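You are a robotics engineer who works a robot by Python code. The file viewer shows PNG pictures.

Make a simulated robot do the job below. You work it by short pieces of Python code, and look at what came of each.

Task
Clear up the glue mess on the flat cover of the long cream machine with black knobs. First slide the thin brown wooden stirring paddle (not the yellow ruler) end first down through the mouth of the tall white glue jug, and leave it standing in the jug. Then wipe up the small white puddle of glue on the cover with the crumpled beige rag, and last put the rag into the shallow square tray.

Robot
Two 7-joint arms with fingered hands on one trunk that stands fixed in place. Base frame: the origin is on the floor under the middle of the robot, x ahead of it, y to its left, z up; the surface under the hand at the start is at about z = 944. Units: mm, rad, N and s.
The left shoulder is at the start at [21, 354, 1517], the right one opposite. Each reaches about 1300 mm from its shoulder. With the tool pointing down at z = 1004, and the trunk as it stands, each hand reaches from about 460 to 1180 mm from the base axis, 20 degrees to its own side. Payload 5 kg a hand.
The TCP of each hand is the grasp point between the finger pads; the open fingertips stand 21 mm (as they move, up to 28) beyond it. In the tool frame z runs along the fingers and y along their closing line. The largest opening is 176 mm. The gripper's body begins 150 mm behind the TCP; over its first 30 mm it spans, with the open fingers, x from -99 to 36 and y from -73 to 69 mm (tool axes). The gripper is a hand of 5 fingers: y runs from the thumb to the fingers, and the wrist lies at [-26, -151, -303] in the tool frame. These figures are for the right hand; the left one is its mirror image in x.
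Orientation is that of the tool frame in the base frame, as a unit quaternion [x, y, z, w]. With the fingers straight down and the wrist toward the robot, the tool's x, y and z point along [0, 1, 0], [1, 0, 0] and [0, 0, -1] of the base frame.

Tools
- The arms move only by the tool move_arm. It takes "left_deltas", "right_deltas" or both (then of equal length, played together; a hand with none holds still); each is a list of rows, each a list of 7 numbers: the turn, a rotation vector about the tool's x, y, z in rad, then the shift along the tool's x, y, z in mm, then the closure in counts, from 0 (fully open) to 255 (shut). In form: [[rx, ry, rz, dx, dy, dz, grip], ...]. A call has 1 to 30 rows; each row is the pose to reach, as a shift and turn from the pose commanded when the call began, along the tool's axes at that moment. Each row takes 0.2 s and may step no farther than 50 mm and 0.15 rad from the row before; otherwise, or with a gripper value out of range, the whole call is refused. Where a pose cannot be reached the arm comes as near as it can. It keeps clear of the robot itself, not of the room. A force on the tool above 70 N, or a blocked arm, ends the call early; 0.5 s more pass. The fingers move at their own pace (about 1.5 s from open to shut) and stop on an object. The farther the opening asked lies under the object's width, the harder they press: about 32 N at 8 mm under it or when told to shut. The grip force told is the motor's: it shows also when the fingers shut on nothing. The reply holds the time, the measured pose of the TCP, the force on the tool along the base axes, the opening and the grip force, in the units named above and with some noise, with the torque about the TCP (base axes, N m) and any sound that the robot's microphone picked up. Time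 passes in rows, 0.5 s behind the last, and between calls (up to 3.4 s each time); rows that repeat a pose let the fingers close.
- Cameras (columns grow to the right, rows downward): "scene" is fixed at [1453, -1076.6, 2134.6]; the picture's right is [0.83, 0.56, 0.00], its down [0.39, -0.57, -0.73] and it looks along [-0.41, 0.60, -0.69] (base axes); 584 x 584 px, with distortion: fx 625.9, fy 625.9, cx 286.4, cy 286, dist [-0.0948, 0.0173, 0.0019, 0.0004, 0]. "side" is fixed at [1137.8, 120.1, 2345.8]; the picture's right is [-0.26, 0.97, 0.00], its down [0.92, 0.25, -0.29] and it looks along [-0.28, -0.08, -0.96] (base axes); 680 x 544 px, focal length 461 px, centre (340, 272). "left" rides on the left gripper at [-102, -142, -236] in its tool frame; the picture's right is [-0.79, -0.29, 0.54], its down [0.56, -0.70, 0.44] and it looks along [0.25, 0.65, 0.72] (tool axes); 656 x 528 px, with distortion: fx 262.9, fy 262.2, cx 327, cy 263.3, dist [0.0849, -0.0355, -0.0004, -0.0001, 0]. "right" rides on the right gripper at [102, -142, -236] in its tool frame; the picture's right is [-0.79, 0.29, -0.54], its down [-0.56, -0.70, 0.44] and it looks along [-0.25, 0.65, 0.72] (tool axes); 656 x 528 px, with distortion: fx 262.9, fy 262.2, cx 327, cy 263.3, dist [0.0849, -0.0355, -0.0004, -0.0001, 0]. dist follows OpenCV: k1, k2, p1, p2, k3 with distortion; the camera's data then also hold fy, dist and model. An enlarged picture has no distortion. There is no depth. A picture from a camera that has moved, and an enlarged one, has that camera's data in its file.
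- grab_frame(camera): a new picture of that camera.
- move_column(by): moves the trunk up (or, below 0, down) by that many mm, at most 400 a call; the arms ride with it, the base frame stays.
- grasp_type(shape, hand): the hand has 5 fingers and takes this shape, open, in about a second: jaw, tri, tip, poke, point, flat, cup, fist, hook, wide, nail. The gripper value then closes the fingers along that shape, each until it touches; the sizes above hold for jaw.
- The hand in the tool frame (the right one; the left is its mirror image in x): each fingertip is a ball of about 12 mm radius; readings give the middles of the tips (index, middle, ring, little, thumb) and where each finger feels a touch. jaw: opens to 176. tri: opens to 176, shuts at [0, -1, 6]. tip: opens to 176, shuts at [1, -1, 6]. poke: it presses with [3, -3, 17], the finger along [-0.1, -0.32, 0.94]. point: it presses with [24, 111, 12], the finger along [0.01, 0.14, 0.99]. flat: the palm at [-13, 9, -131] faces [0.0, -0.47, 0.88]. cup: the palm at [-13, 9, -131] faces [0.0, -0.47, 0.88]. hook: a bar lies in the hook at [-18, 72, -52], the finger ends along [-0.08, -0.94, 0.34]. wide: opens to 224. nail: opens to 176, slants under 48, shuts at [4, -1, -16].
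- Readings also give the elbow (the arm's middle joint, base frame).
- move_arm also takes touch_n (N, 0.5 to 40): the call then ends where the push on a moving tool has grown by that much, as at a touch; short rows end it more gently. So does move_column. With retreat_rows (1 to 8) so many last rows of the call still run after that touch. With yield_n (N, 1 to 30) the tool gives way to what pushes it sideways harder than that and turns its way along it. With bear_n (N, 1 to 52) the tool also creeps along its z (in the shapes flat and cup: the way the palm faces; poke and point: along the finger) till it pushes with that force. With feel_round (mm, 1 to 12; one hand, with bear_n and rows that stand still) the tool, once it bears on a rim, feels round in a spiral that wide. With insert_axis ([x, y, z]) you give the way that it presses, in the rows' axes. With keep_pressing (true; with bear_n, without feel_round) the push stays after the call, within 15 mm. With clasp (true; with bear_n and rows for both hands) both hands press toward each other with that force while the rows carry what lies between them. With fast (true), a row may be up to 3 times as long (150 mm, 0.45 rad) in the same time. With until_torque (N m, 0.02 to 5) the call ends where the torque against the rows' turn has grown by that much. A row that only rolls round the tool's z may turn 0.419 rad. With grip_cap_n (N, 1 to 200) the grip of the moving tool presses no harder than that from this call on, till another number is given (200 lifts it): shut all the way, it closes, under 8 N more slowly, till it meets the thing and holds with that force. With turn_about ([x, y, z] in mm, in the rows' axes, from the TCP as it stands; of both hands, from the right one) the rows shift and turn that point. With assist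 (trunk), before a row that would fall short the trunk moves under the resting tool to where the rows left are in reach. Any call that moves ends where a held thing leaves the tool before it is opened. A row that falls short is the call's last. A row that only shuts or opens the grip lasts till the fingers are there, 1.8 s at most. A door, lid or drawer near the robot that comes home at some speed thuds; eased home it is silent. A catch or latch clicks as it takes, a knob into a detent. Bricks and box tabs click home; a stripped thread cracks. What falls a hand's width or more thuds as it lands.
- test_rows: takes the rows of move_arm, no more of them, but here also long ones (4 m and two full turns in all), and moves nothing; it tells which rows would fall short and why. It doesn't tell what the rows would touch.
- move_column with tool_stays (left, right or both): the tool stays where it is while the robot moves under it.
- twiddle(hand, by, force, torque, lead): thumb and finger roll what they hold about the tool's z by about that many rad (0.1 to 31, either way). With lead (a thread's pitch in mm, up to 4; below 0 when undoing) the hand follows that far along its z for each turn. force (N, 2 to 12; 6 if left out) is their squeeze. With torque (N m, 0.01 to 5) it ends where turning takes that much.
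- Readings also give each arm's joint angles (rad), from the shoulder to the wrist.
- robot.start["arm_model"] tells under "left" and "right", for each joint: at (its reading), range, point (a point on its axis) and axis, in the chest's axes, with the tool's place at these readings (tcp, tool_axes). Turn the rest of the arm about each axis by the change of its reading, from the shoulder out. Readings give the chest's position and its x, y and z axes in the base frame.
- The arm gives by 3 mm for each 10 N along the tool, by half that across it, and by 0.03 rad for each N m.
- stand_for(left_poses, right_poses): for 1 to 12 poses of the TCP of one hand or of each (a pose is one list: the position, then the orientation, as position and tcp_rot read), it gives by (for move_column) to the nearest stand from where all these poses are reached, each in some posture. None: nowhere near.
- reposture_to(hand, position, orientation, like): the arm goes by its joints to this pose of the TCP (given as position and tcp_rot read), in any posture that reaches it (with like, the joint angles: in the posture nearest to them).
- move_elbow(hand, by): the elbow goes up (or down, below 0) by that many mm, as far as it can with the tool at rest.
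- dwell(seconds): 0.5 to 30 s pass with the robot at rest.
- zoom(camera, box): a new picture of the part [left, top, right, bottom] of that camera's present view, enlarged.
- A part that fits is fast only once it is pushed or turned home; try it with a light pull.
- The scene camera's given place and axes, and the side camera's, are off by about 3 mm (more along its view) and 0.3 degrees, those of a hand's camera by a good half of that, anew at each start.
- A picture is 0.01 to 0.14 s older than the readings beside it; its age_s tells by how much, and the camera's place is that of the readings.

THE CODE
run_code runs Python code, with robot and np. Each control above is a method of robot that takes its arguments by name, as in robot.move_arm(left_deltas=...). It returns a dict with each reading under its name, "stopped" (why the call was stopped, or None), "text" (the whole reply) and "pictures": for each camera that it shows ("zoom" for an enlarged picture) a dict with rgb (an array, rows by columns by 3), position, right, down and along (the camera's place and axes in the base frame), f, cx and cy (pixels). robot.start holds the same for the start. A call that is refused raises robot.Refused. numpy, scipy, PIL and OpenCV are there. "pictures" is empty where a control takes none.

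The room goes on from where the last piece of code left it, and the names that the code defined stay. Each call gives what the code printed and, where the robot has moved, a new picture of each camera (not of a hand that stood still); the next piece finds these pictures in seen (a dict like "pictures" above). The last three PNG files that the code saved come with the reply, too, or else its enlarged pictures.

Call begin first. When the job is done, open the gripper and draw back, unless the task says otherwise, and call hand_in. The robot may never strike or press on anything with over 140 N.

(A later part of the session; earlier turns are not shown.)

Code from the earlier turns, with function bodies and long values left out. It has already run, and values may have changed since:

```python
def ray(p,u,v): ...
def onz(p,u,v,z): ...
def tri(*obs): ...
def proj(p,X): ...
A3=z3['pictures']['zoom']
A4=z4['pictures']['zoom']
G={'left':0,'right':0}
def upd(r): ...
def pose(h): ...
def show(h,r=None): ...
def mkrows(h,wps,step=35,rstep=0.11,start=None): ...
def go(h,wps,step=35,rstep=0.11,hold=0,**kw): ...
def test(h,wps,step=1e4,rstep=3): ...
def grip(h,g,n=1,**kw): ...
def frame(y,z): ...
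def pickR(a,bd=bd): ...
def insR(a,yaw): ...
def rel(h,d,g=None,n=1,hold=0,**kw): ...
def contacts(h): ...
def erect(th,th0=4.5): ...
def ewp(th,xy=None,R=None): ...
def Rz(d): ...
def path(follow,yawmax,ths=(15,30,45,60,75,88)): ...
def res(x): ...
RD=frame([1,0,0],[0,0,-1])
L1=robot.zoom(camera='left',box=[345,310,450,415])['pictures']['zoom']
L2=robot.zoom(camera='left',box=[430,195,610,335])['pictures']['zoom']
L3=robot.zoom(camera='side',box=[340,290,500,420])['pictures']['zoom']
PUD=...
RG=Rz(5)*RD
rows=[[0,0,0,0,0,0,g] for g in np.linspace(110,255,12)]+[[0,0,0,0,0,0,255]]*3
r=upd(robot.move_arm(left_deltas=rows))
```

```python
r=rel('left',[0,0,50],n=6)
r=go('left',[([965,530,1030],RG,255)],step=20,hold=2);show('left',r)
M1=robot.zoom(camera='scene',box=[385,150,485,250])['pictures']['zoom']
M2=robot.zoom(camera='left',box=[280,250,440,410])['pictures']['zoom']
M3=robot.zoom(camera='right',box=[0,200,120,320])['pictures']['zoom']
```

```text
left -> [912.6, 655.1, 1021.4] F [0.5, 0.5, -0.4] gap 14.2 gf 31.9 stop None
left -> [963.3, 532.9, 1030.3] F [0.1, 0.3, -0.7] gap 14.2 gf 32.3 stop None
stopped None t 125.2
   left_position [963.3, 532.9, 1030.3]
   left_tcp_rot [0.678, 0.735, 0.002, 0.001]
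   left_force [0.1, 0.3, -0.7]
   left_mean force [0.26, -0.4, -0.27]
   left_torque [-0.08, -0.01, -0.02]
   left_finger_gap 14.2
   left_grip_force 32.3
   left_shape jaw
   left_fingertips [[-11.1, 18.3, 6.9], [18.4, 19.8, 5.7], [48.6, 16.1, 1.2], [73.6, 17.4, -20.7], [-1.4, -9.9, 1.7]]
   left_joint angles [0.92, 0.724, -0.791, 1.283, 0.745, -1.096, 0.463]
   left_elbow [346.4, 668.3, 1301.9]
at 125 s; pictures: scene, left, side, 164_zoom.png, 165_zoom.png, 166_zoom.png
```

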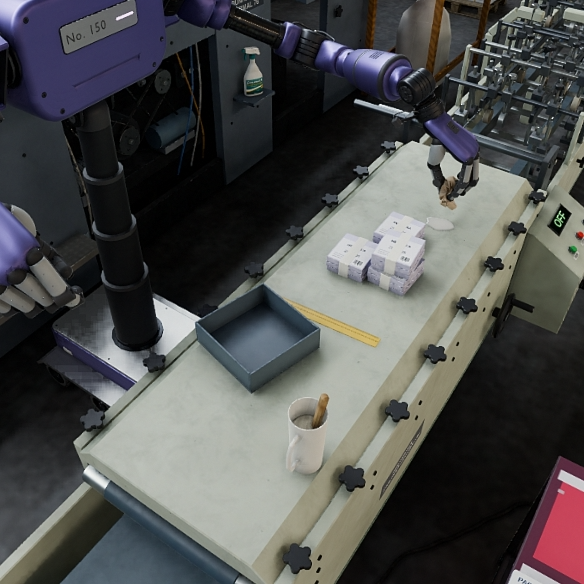

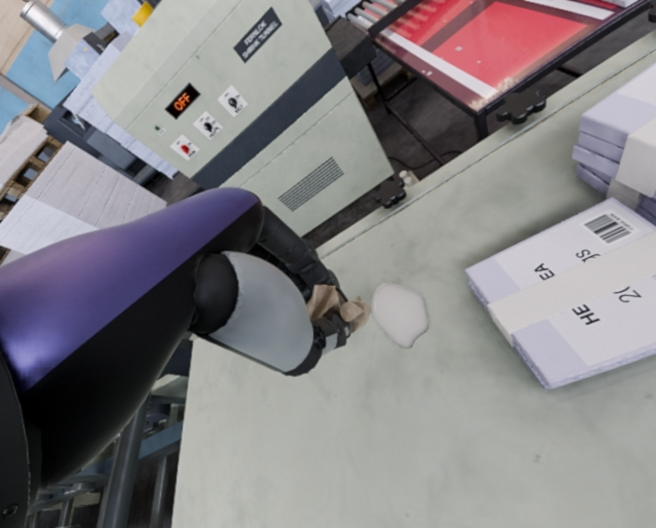

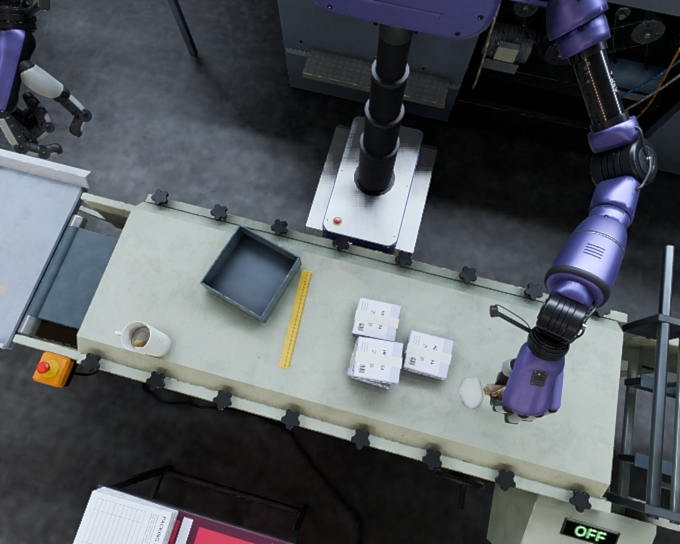

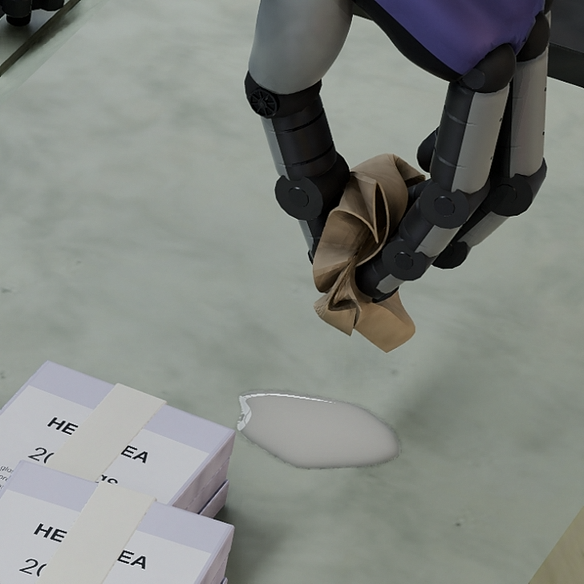

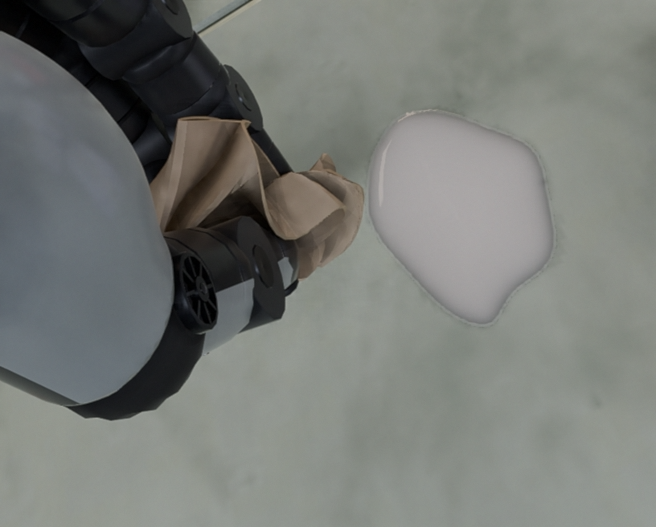

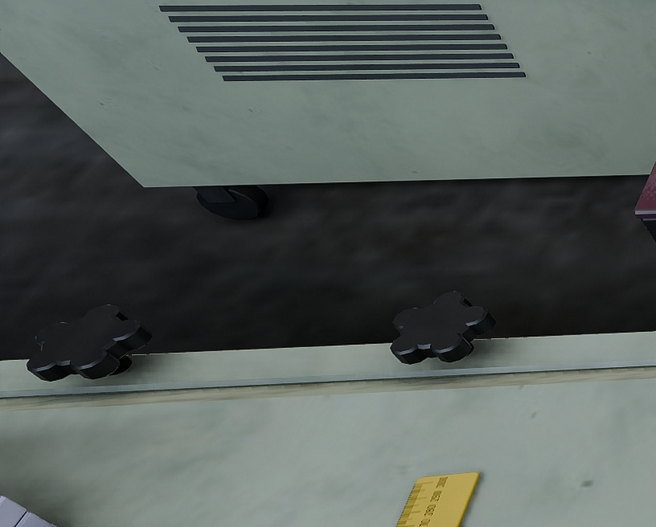

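```python
for uv in [(370,200),(390,130),(430,110),(530,145),(555,240),(485,325),(420,285)]: print(onz(M2,*uv,944.5))
RW=RD
test('left',[([1075,475,1020],RW),([1070,475,1000],RW),([1035,475,962],RW),([900,475,962],RW),([1035,440,962],RW),([1035,510,962],RW)])
```

```text
[997.652 512.756 944.5  ]
[1022.322  493.534  944.5  ]
[1021.627  474.64   944.5  ]
[987.282 445.827 944.5  ]
[950.172 453.984 944.5  ]
[933.099 489.558 944.5  ]
[956.424 506.377 944.5  ]
every row is in reach
left fingertips at the last pose, as now bent (base frame): [[1054.0, 498.0, 955.0], [1055.0, 528.0, 956.0], [1050.0, 557.0, 961.0], [1053.0, 583.0, 983.0], [1026.0, 507.0, 961.0]]
at 125 s; pictures: scene, side
```

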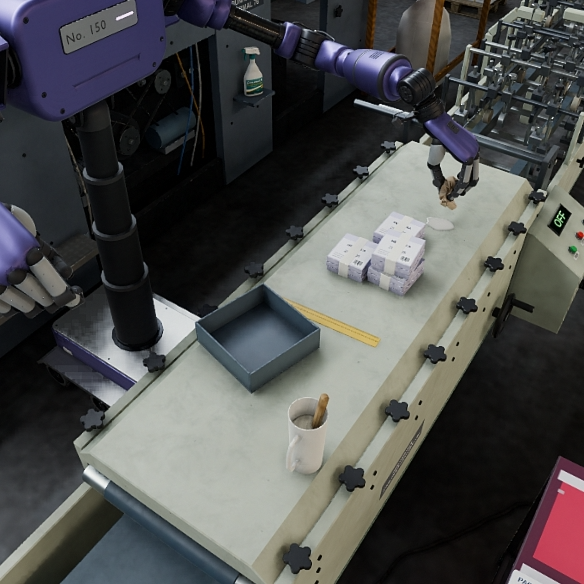

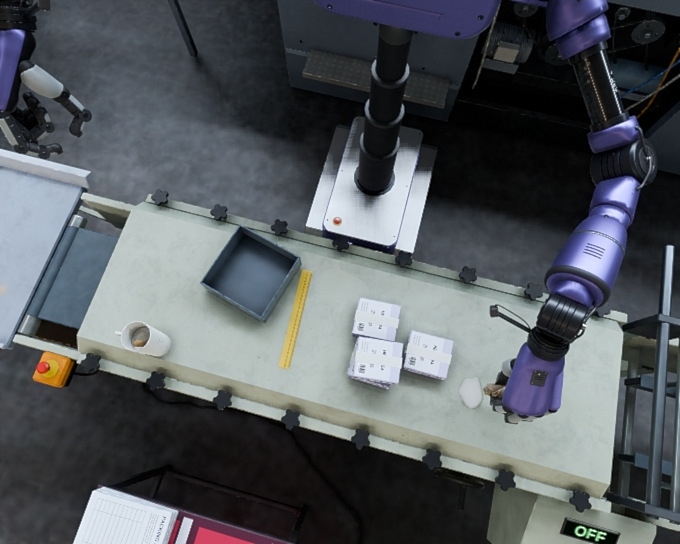

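```python
r=go('left',[([1075,478,1020],RW,255)],step=20)
r=go('left',[([1072,478,1000],RW,255),([1045,478,976],RW,255)],step=5)
r=rel('left',[-6,0,-14],n=10,touch_n=3);show('left',r)
def look():
    global M1,M2,M3
    M1=robot.zoom(camera='scene',box=[390,165,490,265])['pictures']['zoom']
    M2=robot.zoom(camera='left',box=[280,220,480,420])['pictures']['zoom']
    M3=robot.zoom(camera='side',box=[425,345,545,441])['pictures']['zoom']
look()
```

```text
left -> [1076.1, 475.8, 1020.9] F [-1.1, -0.3, 1.1] gap 14.1 gf 31.6 stop None
left -> [1045.7, 479.7, 976.2] F [1.1, 0.0, 2.2] gap 14.1 gf 32.5 stop None
left -> [1042.5, 479.7, 971.3] F [0.2, 1.4, 3.0] gap 14.1 gf 32.0 stop stopped in row 6 (left hand): the force on the tool changed by as much as was asked; the commanded pose now lies on the row's line, as far along as the tool got
stopped stopped in row 6 (left hand): the force on the tool changed by as much as was asked; the commanded pose now lies on the row's line, as far along as the tool got t 131.8
   left_position [1042.5, 479.7, 971.3]
   left_tcp_rot [0.707, 0.707, 0.006, 0.003]
   left_force [0.2, 1.4, 3.0]
   left_torque [-0.03, 0.0, -0.01]
   left_finger_gap 14.1
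   left_grip_force 32.0
   left_shape jaw
   left_fingertips [[-11.1, 18.3, 6.9], [19.0, 18.9, 5.9], [48.6, 16.1, 1.2], [73.6, 17.4, -20.7], [-1.4, -9.9, 1.7]]
   left_joint angles [1.009, 0.511, -0.834, 0.916, 0.759, -0.929, 0.271]
   left_elbow [414.5, 575.3, 1300.6]
at 132 s; pictures: scene, left, side, 173_zoom.png, 174_zoom.png, 175_zoom.png
```

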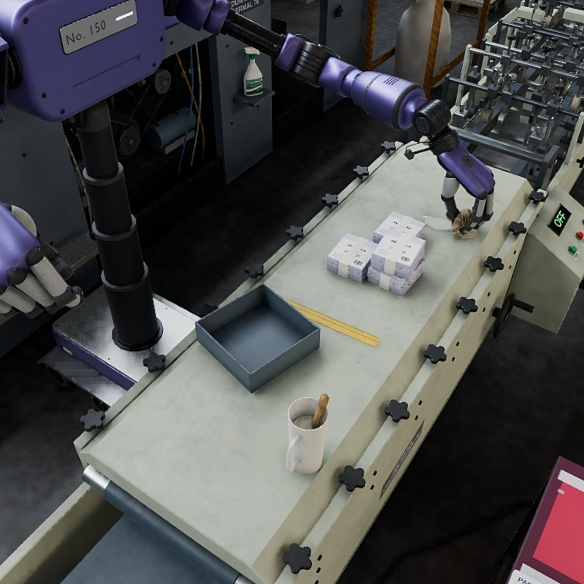

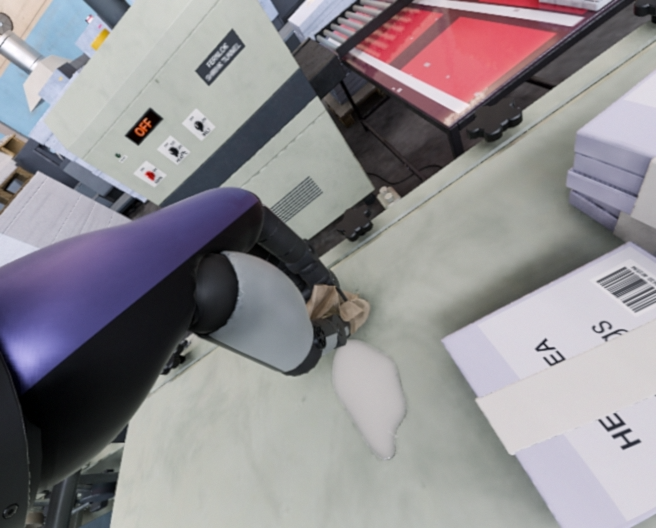

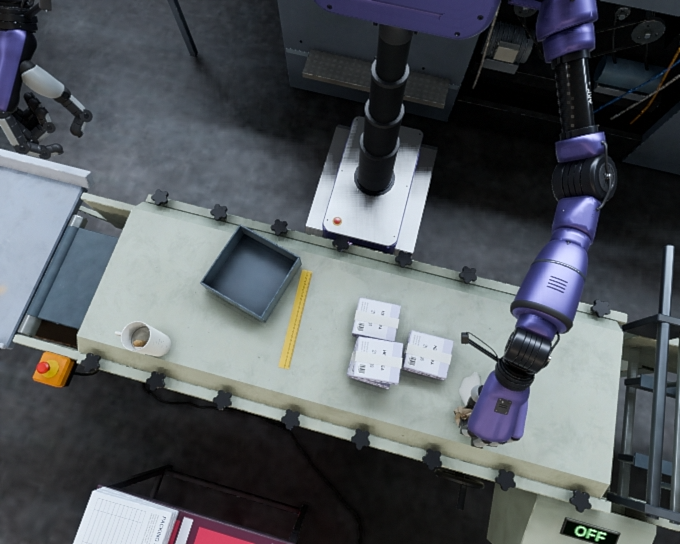

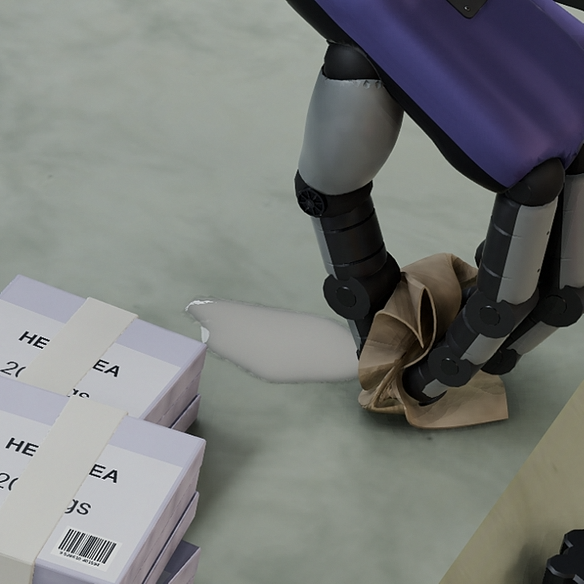

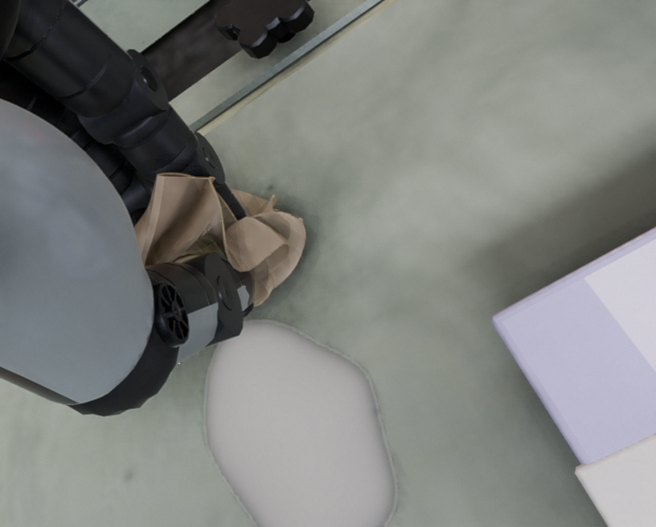

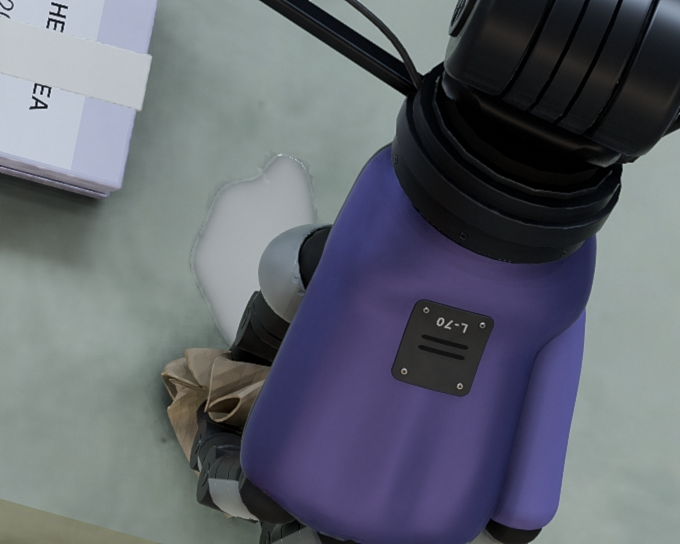

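```python
r=rel('left',[-66,0,0],n=22,bear_n=5);show('left',r)
look()
```

```text
left -> [977.8, 479.2, 970.1] F [1.1, 1.2, 5.6] gap 14.1 gf 31.8 stop None
stopped None t 136.7
   left_position [977.8, 479.2, 970.1]
   left_tcp_rot [0.707, 0.707, 0.007, 0.007]
   left_force [1.1, 1.2, 5.6]
   left_torque [-0.02, -0.11, 0.05]
   left_finger_gap 14.1
   left_grip_force 31.8
   left_shape jaw
   left_fingertips [[-11.1, 18.3, 6.9], [19.0, 18.9, 5.9], [48.6, 16.1, 1.2], [73.6, 17.4, -20.7], [-1.4, -9.9, 1.7]]
   left_joint angles [0.885, 0.637, -0.81, 1.208, 0.71, -0.998, 0.407]
   left_elbow [358.4, 633.9, 1276.1]
at 137 s; pictures: scene, left, side, 178_zoom.png, 179_zoom.png, 180_zoom.png
```

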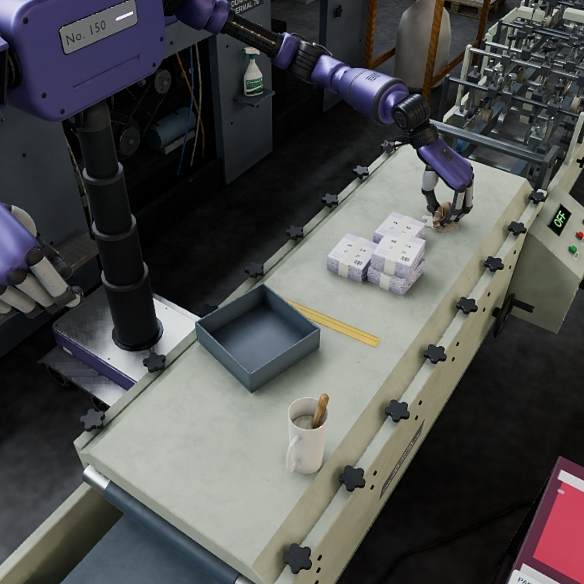

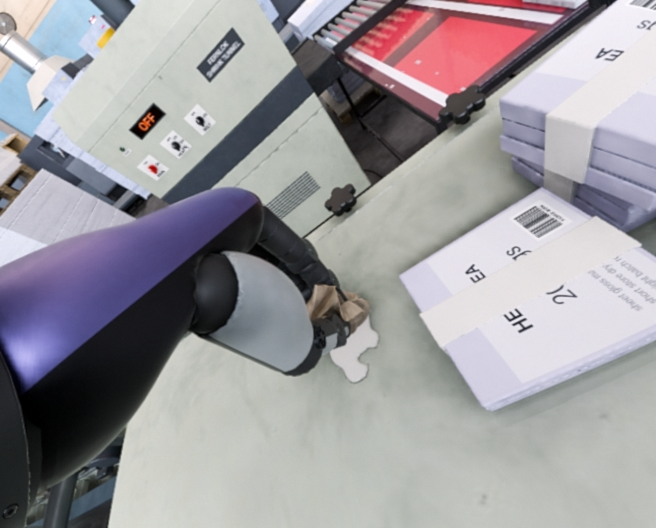

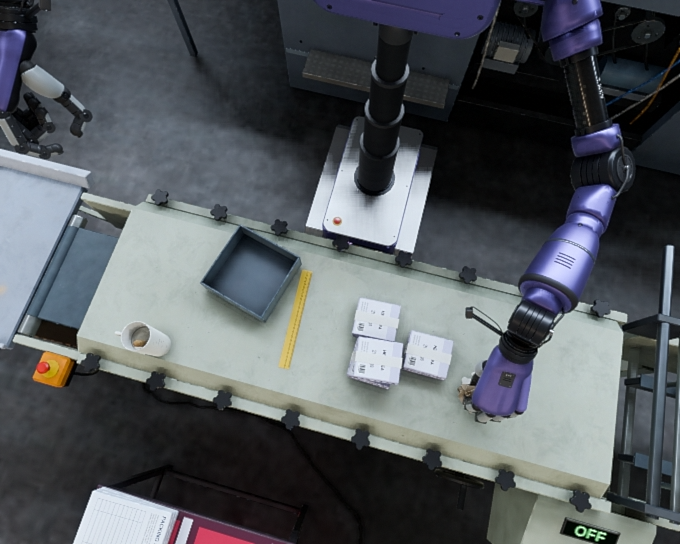

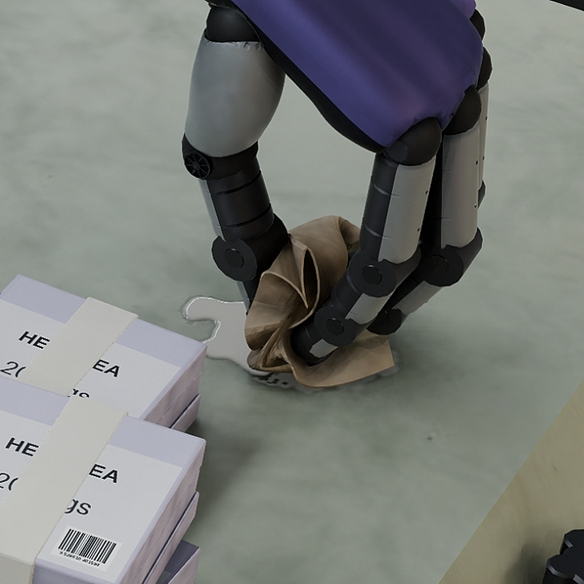

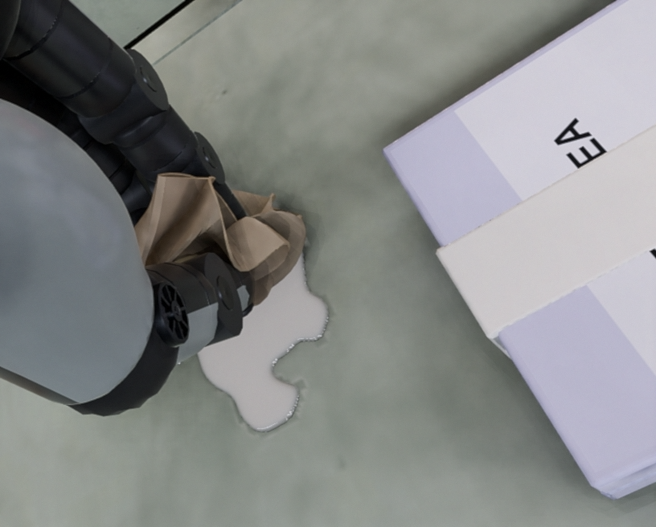

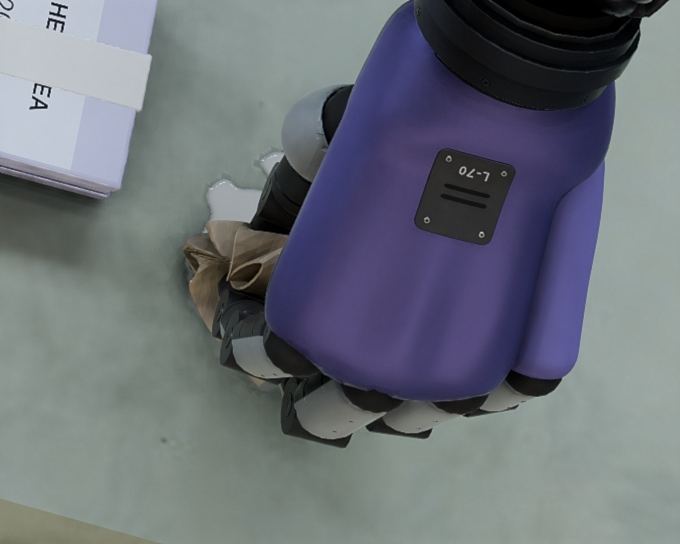

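```python
r=rel('left',[-90,0,0],n=30,bear_n=5)
r=rel('left',[0,0,60],n=6)
r=go('left',[([930,590,1060],RW,255)],step=25,hold=1)
M1=robot.zoom(camera='scene',box=[390,165,490,265])['pictures']['zoom']
M2=robot.zoom(camera='left',box=[340,210,540,410])['pictures']['zoom']
M3=robot.zoom(camera='side',box=[425,345,545,441])['pictures']['zoom']
```

```text
left -> [888.8, 478.2, 969.5] F [2.4, -0.1, 4.9] gap 14.1 gf 31.5 stop None
left -> [886.9, 477.5, 1027.9] F [-0.1, 0.8, -1.1] gap 14.1 gf 32.4 stop None
left -> [928.6, 590.5, 1059.6] F [-0.5, -0.4, 0.5] gap 14.1 gf 31.8 stop None
at 146 s; pictures: scene, left, side, 185_zoom.png, 186_zoom.png, 187_zoom.png
```

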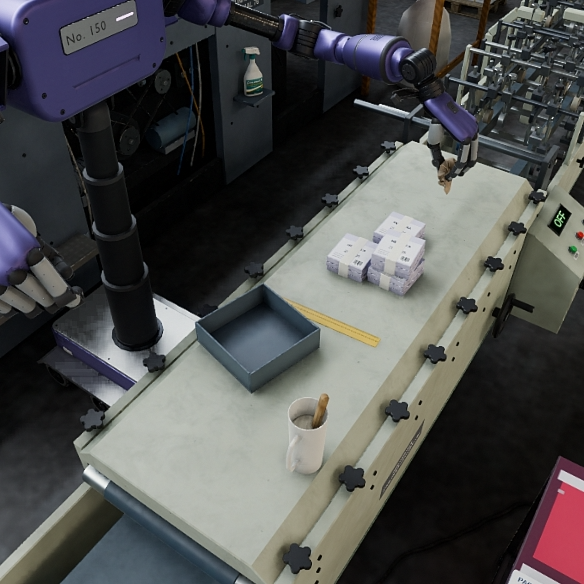

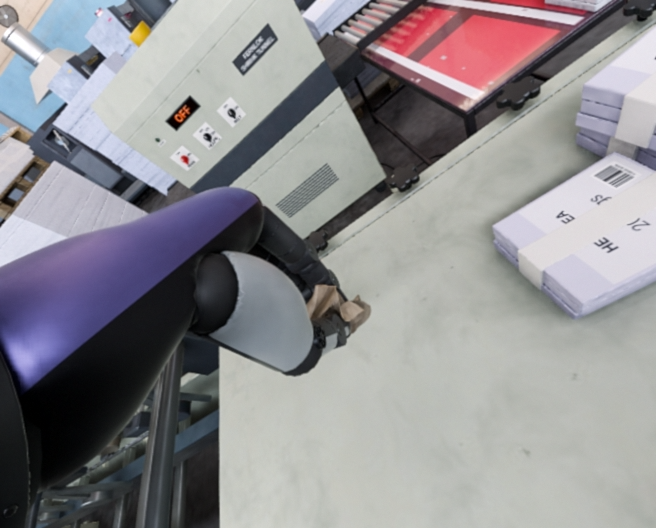

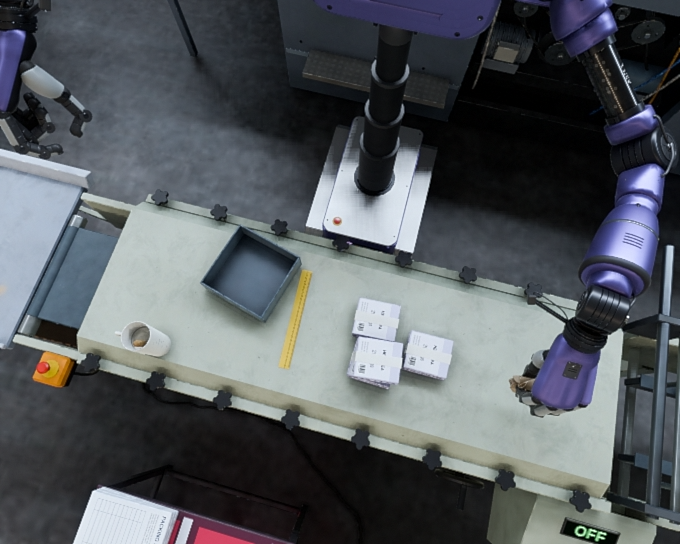

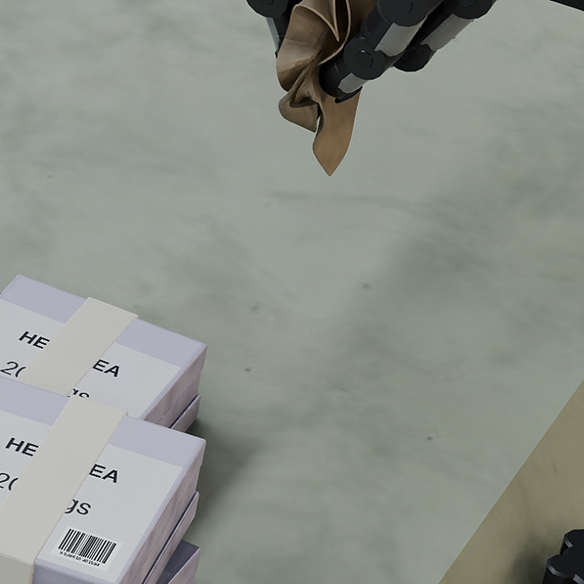

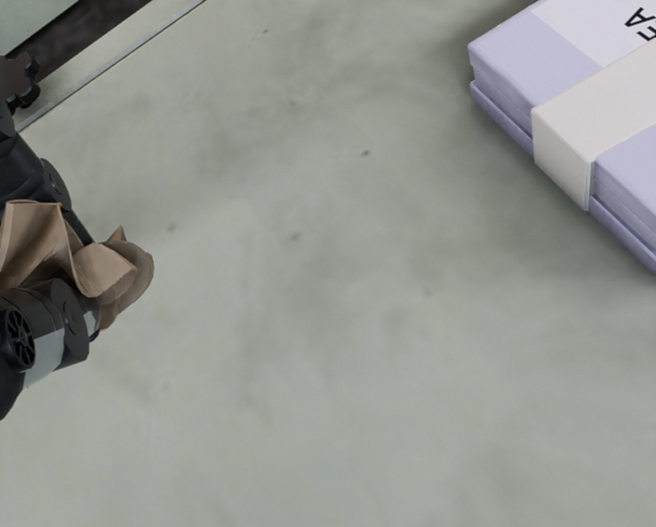

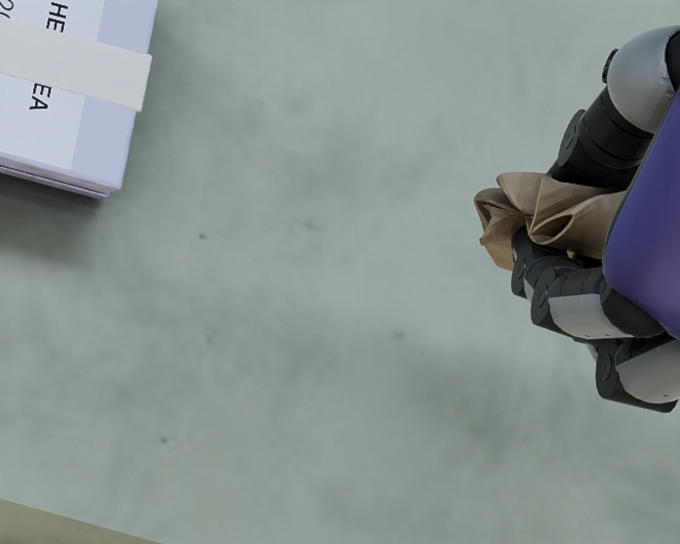

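```python
print(onz(M3,202,237,944),onz(M3,310,225,944))
for yy in [463,500]:
    r=go('left',[([1078,yy,1030],RW,255)],step=25)
    r=go('left',[([1075,yy,1005],RW,255),([1048,yy,977],RW,255)],step=6)
    r=rel('left',[-6,0,-14],n=10,touch_n=3)
    r=rel('left',[-160,0,0],n=30,bear_n=5)
    r=rel('left',[0,0,60],n=6)
r=go('left',[([930,600,1080],RW,255)],step=25,hold=1)
M1=robot.zoom(camera='scene',box=[400,185,480,265])['pictures']['zoom']
M2=robot.zoom(camera='left',box=[360,220,540,400])['pictures']['zoom']
M3=robot.zoom(camera='side',box=[425,345,545,441])['pictures']['zoom']
```

```text
[972.334 444.956 944.   ] [951.714 498.317 944.   ]
left -> [1079.2, 463.3, 1031.7] F [0.0, -0.9, 2.2] gap 14.1 gf 31.8 stop None
left -> [1049.8, 464.1, 974.4] F [0.5, 0.8, 1.2] gap 14.1 gf 32.1 stop None
left -> [1046.0, 462.5, 973.2] F [0.3, -0.2, 2.2] gap 14.1 gf 32.2 stop stopped in row 6 (left hand): the force on the tool changed by as much as was asked; the commanded pose now lies on the row's line, as far along as the tool got
left -> [888.3, 462.7, 969.8] F [1.9, -0.8, 5.7] gap 14.3 gf 31.7 stop None
left -> [887.5, 462.2, 1026.3] F [-0.4, 0.8, -0.1] gap 14.2 gf 32.0 stop None
left -> [1076.5, 499.1, 1032.6] F [-1.1, -0.5, 1.9] gap 14.2 gf 31.8 stop None
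left -> [1050.5, 501.9, 975.5] F [0.3, -0.1, -0.1] gap 14.2 gf 32.0 stop None
left -> [1048.3, 501.2, 972.2] F [1.2, -0.7, 1.8] gap 14.2 gf 31.2 stop stopped in row 5 (left hand): the force on the tool changed by as much as was asked; the commanded pose now lies on the row's line, as far along as the tool got
left -> [890.3, 500.0, 969.7] F [1.2, -0.5, 4.6] gap 14.2 gf 32.1 stop None
left -> [888.8, 500.6, 1026.9] F [-1.1, -0.9, -1.1] gap 14.2 gf 32.2 stop None
left -> [929.6, 599.7, 1080.3] F [-0.1, 0.5, 0.5] gap 14.2 gf 31.7 stop None
at 177 s; pictures: scene, left, side, 200_zoom.png, 201_zoom.png, 202_zoom.png
```

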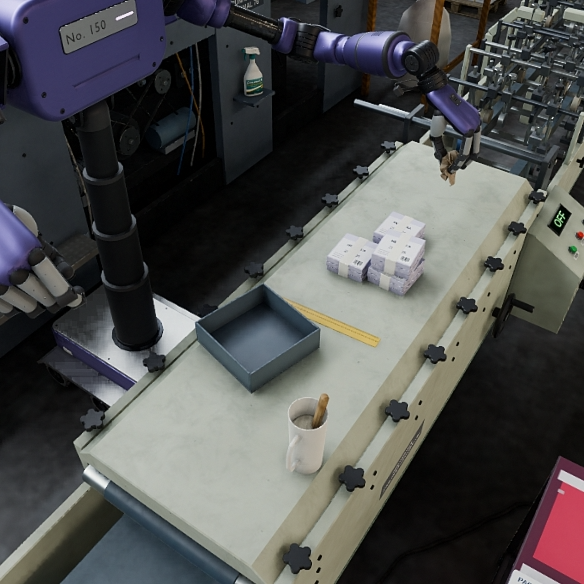

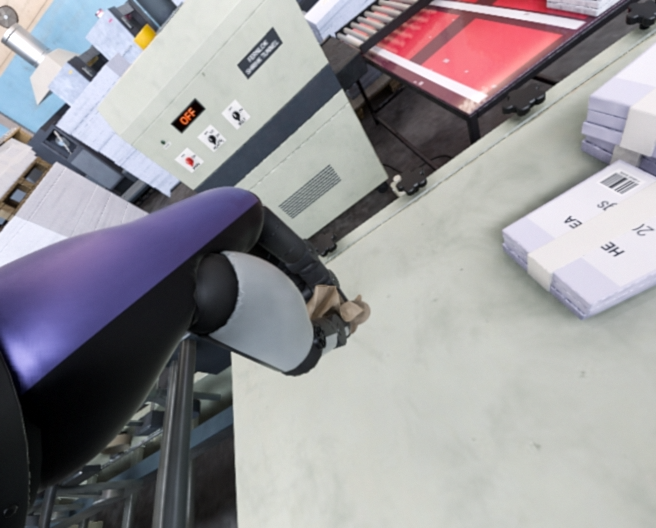

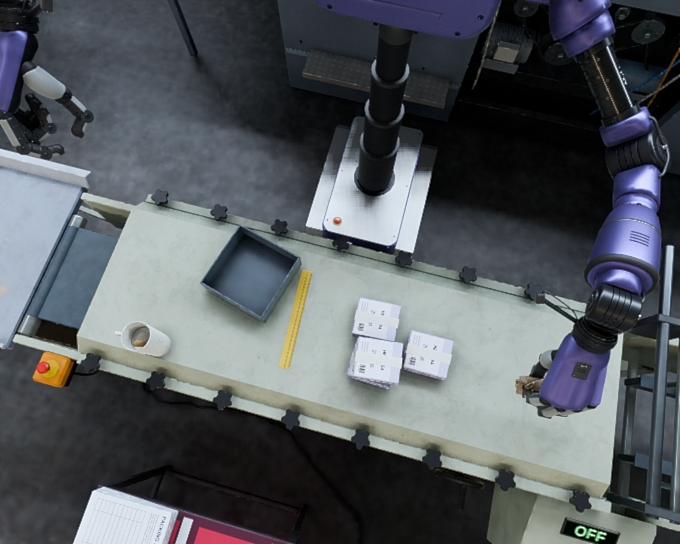

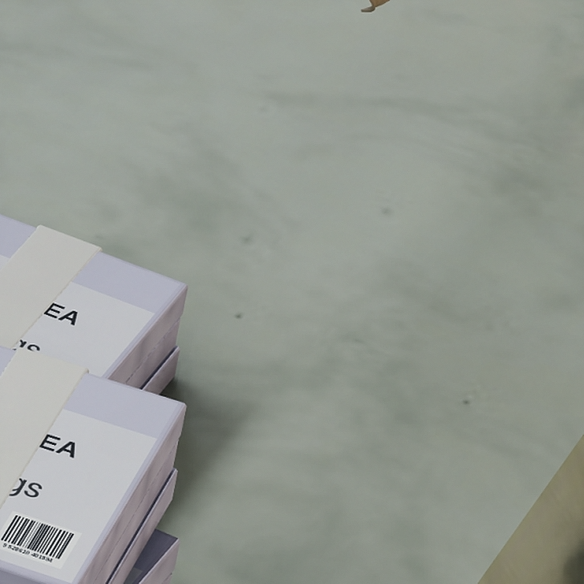

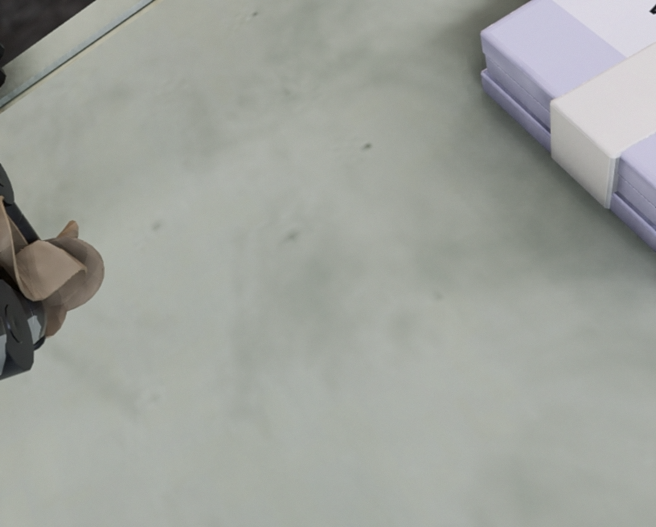

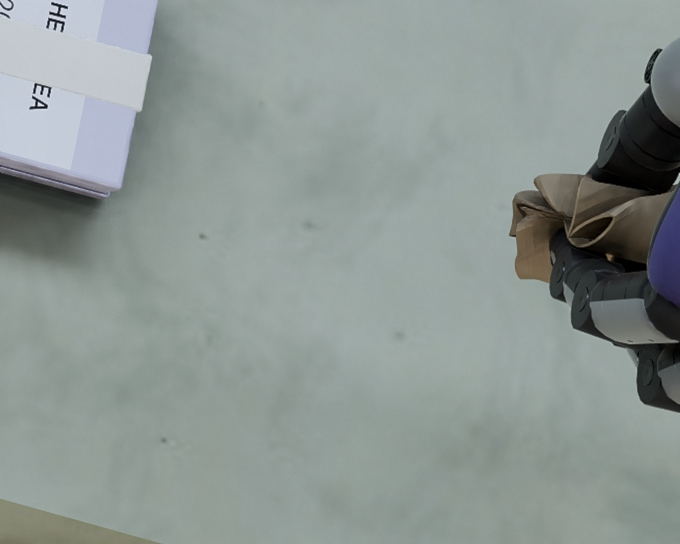

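```python
RT=Rz(-14.3)*RD
TC=np.array([801,-245.]);v=np.array([0.247,0.969])
xy=TC-12*v
w=[([900,560,1170],RW,255),([800,200,1170],RT,255),([*xy,1150],RT,255)]
test('left',w+[([*xy,980],RT)])
```

```text
every row is in reach
left fingertips at the last pose, as now bent (base frame): [[819.0, -271.0, 966.0], [827.0, -243.0, 967.0], [830.0, -214.0, 973.0], [839.0, -189.0, 995.0], [794.0, -256.0, 972.0]]
at 177 s; pictures: scene, side
```

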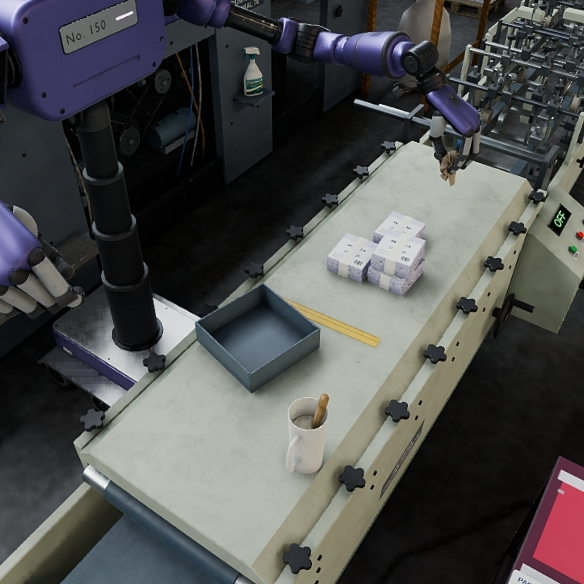

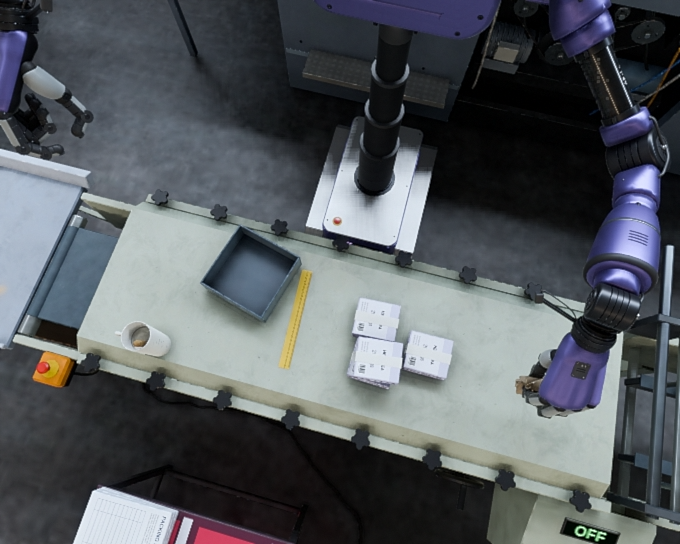

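```python
r=go('left',w[:2],step=22)
r=go('left',[w[2],([*xy,1080],RT,255)],step=22,hold=1);show('left',r)
M1=robot.zoom(camera='scene',box=[180,235,340,395])['pictures']['zoom']
M2=robot.grab_frame(camera='left')['pictures']['left']
print(proj(M2,[[669.5,-323,1008],[723.6,-111,1008],[933,-164,1008],[879.6,-377.5,1008]]))
```

```text
left -> [801.8, 200.8, 1167.4] F [0.9, -0.1, 0.2] gap 14.2 gf 32.5 stop None
left -> [796.4, -259.3, 1082.5] F [0.1, -0.7, -0.7] gap 8.5 gf 32.4 stop None
stopped None t 187.8
   left_position [796.4, -259.3, 1082.5]
   left_tcp_rot [0.79, 0.613, -0.002, 0.004]
   left_force [0.1, -0.7, -0.7]
   left_torque [-0.02, 0.0, 0.07]
   left_finger_gap 8.5
   left_grip_force 32.4
   left_shape jaw
   left_fingertips [[-9.8, 17.9, 8.1], [18.4, 17.7, 7.4], [48.4, 12.6, 1.3], [74.3, 14.0, -21.7], [-1.8, -9.4, 2.3]]
   left_joint angles [1.323, -0.145, -1.503, 1.196, 0.702, -1.279, 1.173]
   left_elbow [493.4, 244.6, 1398.4]
[[495.438 394.271]
 [308.021 480.895]
 [277.371 316.85 ]
 [388.915 240.829]]
at 188 s; pictures: scene, left, side, 208_zoom.png
```

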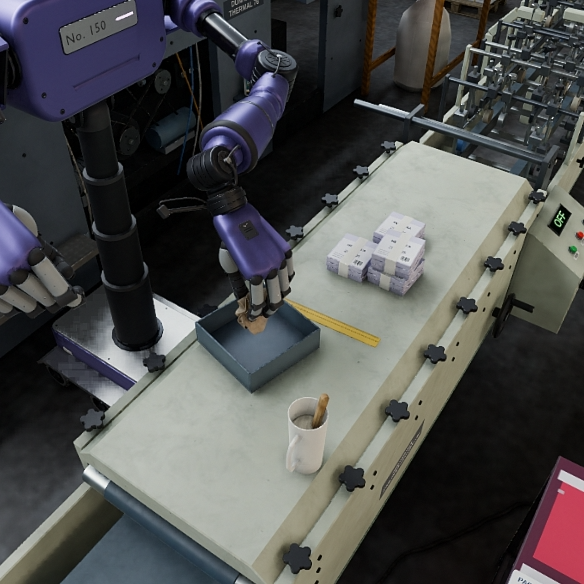

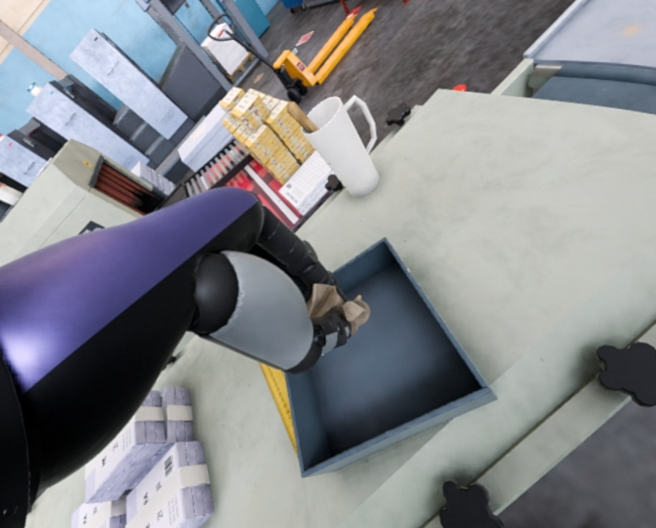

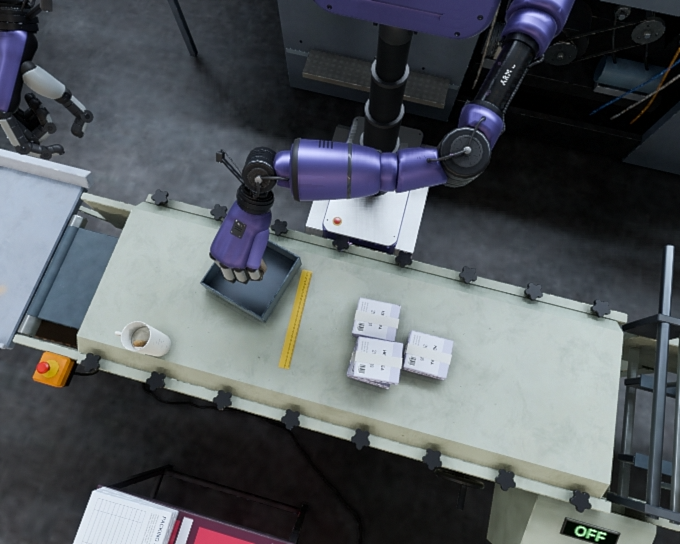

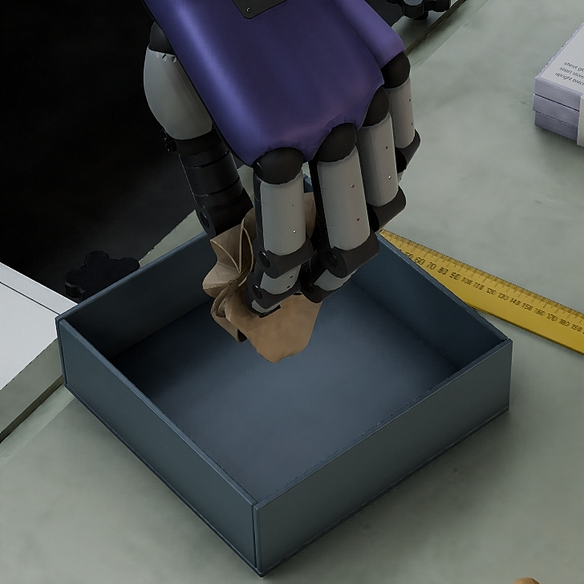

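```python
r=rel('left',[2,2,-60],n=6)
r=rel('left',[0,0,-40],n=10,touch_n=3)
rows=[[0,0,0,0,0,0,g] for g in np.linspace(240,115,10)]+[[0,0,0,0,0,0,115]]*3
r=upd(robot.move_arm(left_deltas=rows));G['left']=115;show('left',r)
r=rel('left',[0,0,110],n=12);show('left',r)
M1=robot.zoom(camera='scene',box=[180,235,340,395])['pictures']['zoom']
```

```text
left -> [799.8, -256.6, 1022.9] F [0.0, 0.3, 0.1] gap 8.5 gf 31.9 stop None
left -> [800.0, -257.6, 982.4] F [-1.0, 0.2, 0.7] gap 8.6 gf 31.8 stop None
stopped None t 196.8
   left_position [800.2, -256.5, 981.2]
   left_tcp_rot [0.79, 0.613, -0.002, 0.004]
   left_force [0.0, -0.1, 0.1]
   left_mean force [0.1, 0.08, 0.18]
   left_torque [0.01, -0.01, -0.01]
   left_finger_gap 96.5
   left_grip_force 0.0
   left_shape jaw
   left_fingertips [[-11.4, 60.0, 7.4], [19.7, 60.9, 8.0], [47.4, 62.2, 0.4], [75.0, 64.8, -21.0], [-0.1, -61.5, 5.4]]
   left_joint angles [1.213, -0.164, -1.557, 1.098, 0.613, -1.164, 1.183]
   left_elbow [475.9, 237.5, 1348.2]
left -> [798.7, -256.7, 1092.4] F [0.5, 0.2, -0.1] gap 96.3 gf 0.0 stop None
stopped None t 199.7
   left_position [798.7, -256.7, 1092.4]
   left_tcp_rot [0.79, 0.613, -0.001, 0.003]
   left_force [0.5, 0.2, -0.1]
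   left_torque [-0.01, 0.03, 0.02]
   left_finger_gap 96.3
   left_grip_force 0.0
   left_shape jaw
   left_fingertips [[-11.4, 60.0, 7.4], [19.7, 60.9, 8.0], [47.4, 62.2, 0.4], [75.0, 64.8, -21.0], [0.2, -62.7, 5.0]]
   left_joint angles [1.325, -0.141, -1.485, 1.203, 0.698, -1.292, 1.161]
   left_elbow [495.8, 246.8, 1404.9]
at 200 s; pictures: scene, left, side, 215_zoom.png
```

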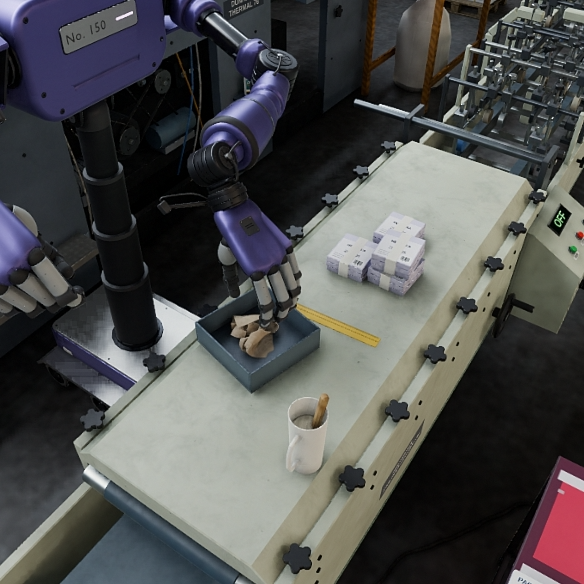

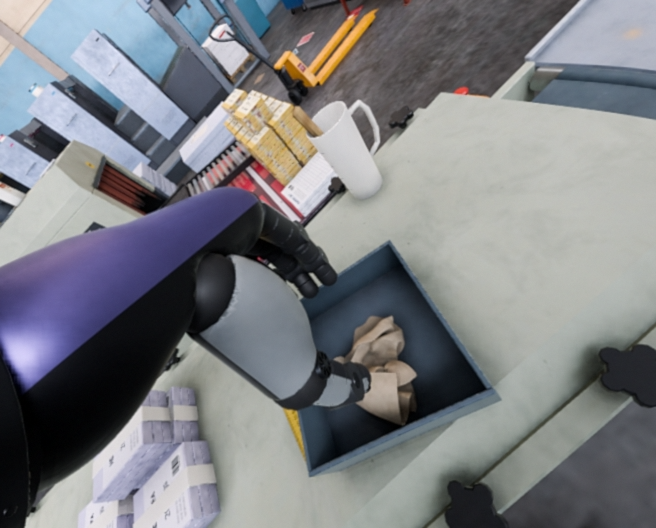

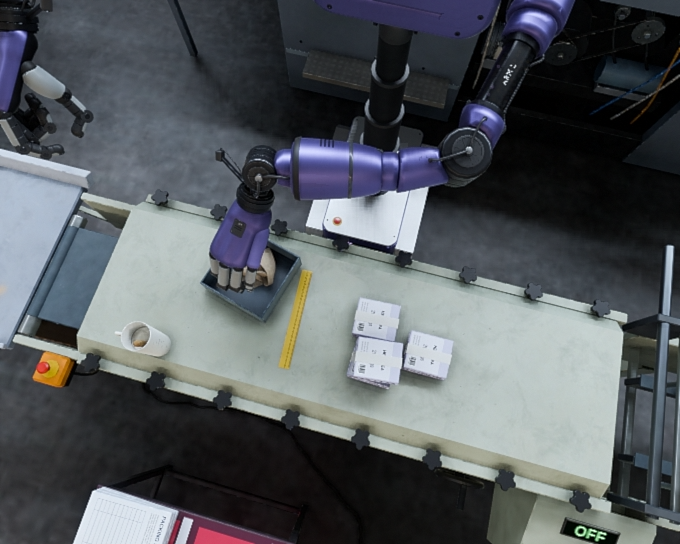

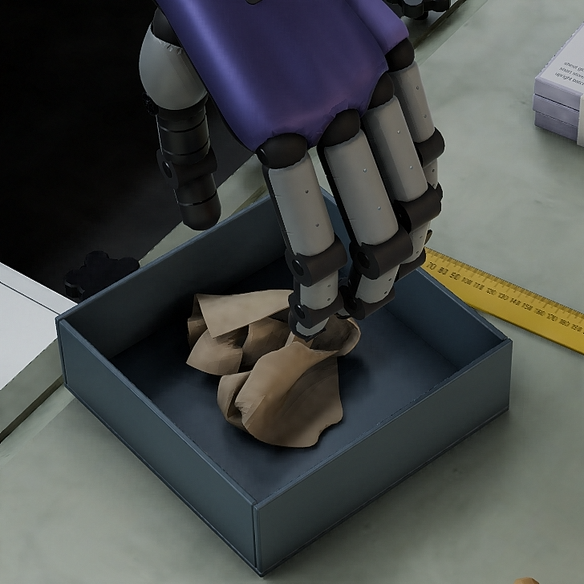

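```python
r=go('left',[([790,-220,1230],RT,115),([720,330,1340],RD,0)],step=30)
r=grip('right',0,2)
r=upd(robot.dwell(seconds=3))
F1=robot.zoom(camera='scene',box=[180,275,400,495])['pictures']['zoom']
F2=robot.zoom(camera='side',box=[80,200,330,400])['pictures']['zoom']
F3=robot.zoom(camera='side',box=[330,260,600,476])['pictures']['zoom']
```

```text
left -> [721.5, 331.0, 1339.9] F [0.5, -0.2, -0.1] gap 169.5 gf 0.0 stop None
at 214 s; pictures: scene, right, left, side, 220_zoom.png, 221_zoom.png, 222_zoom.png
```

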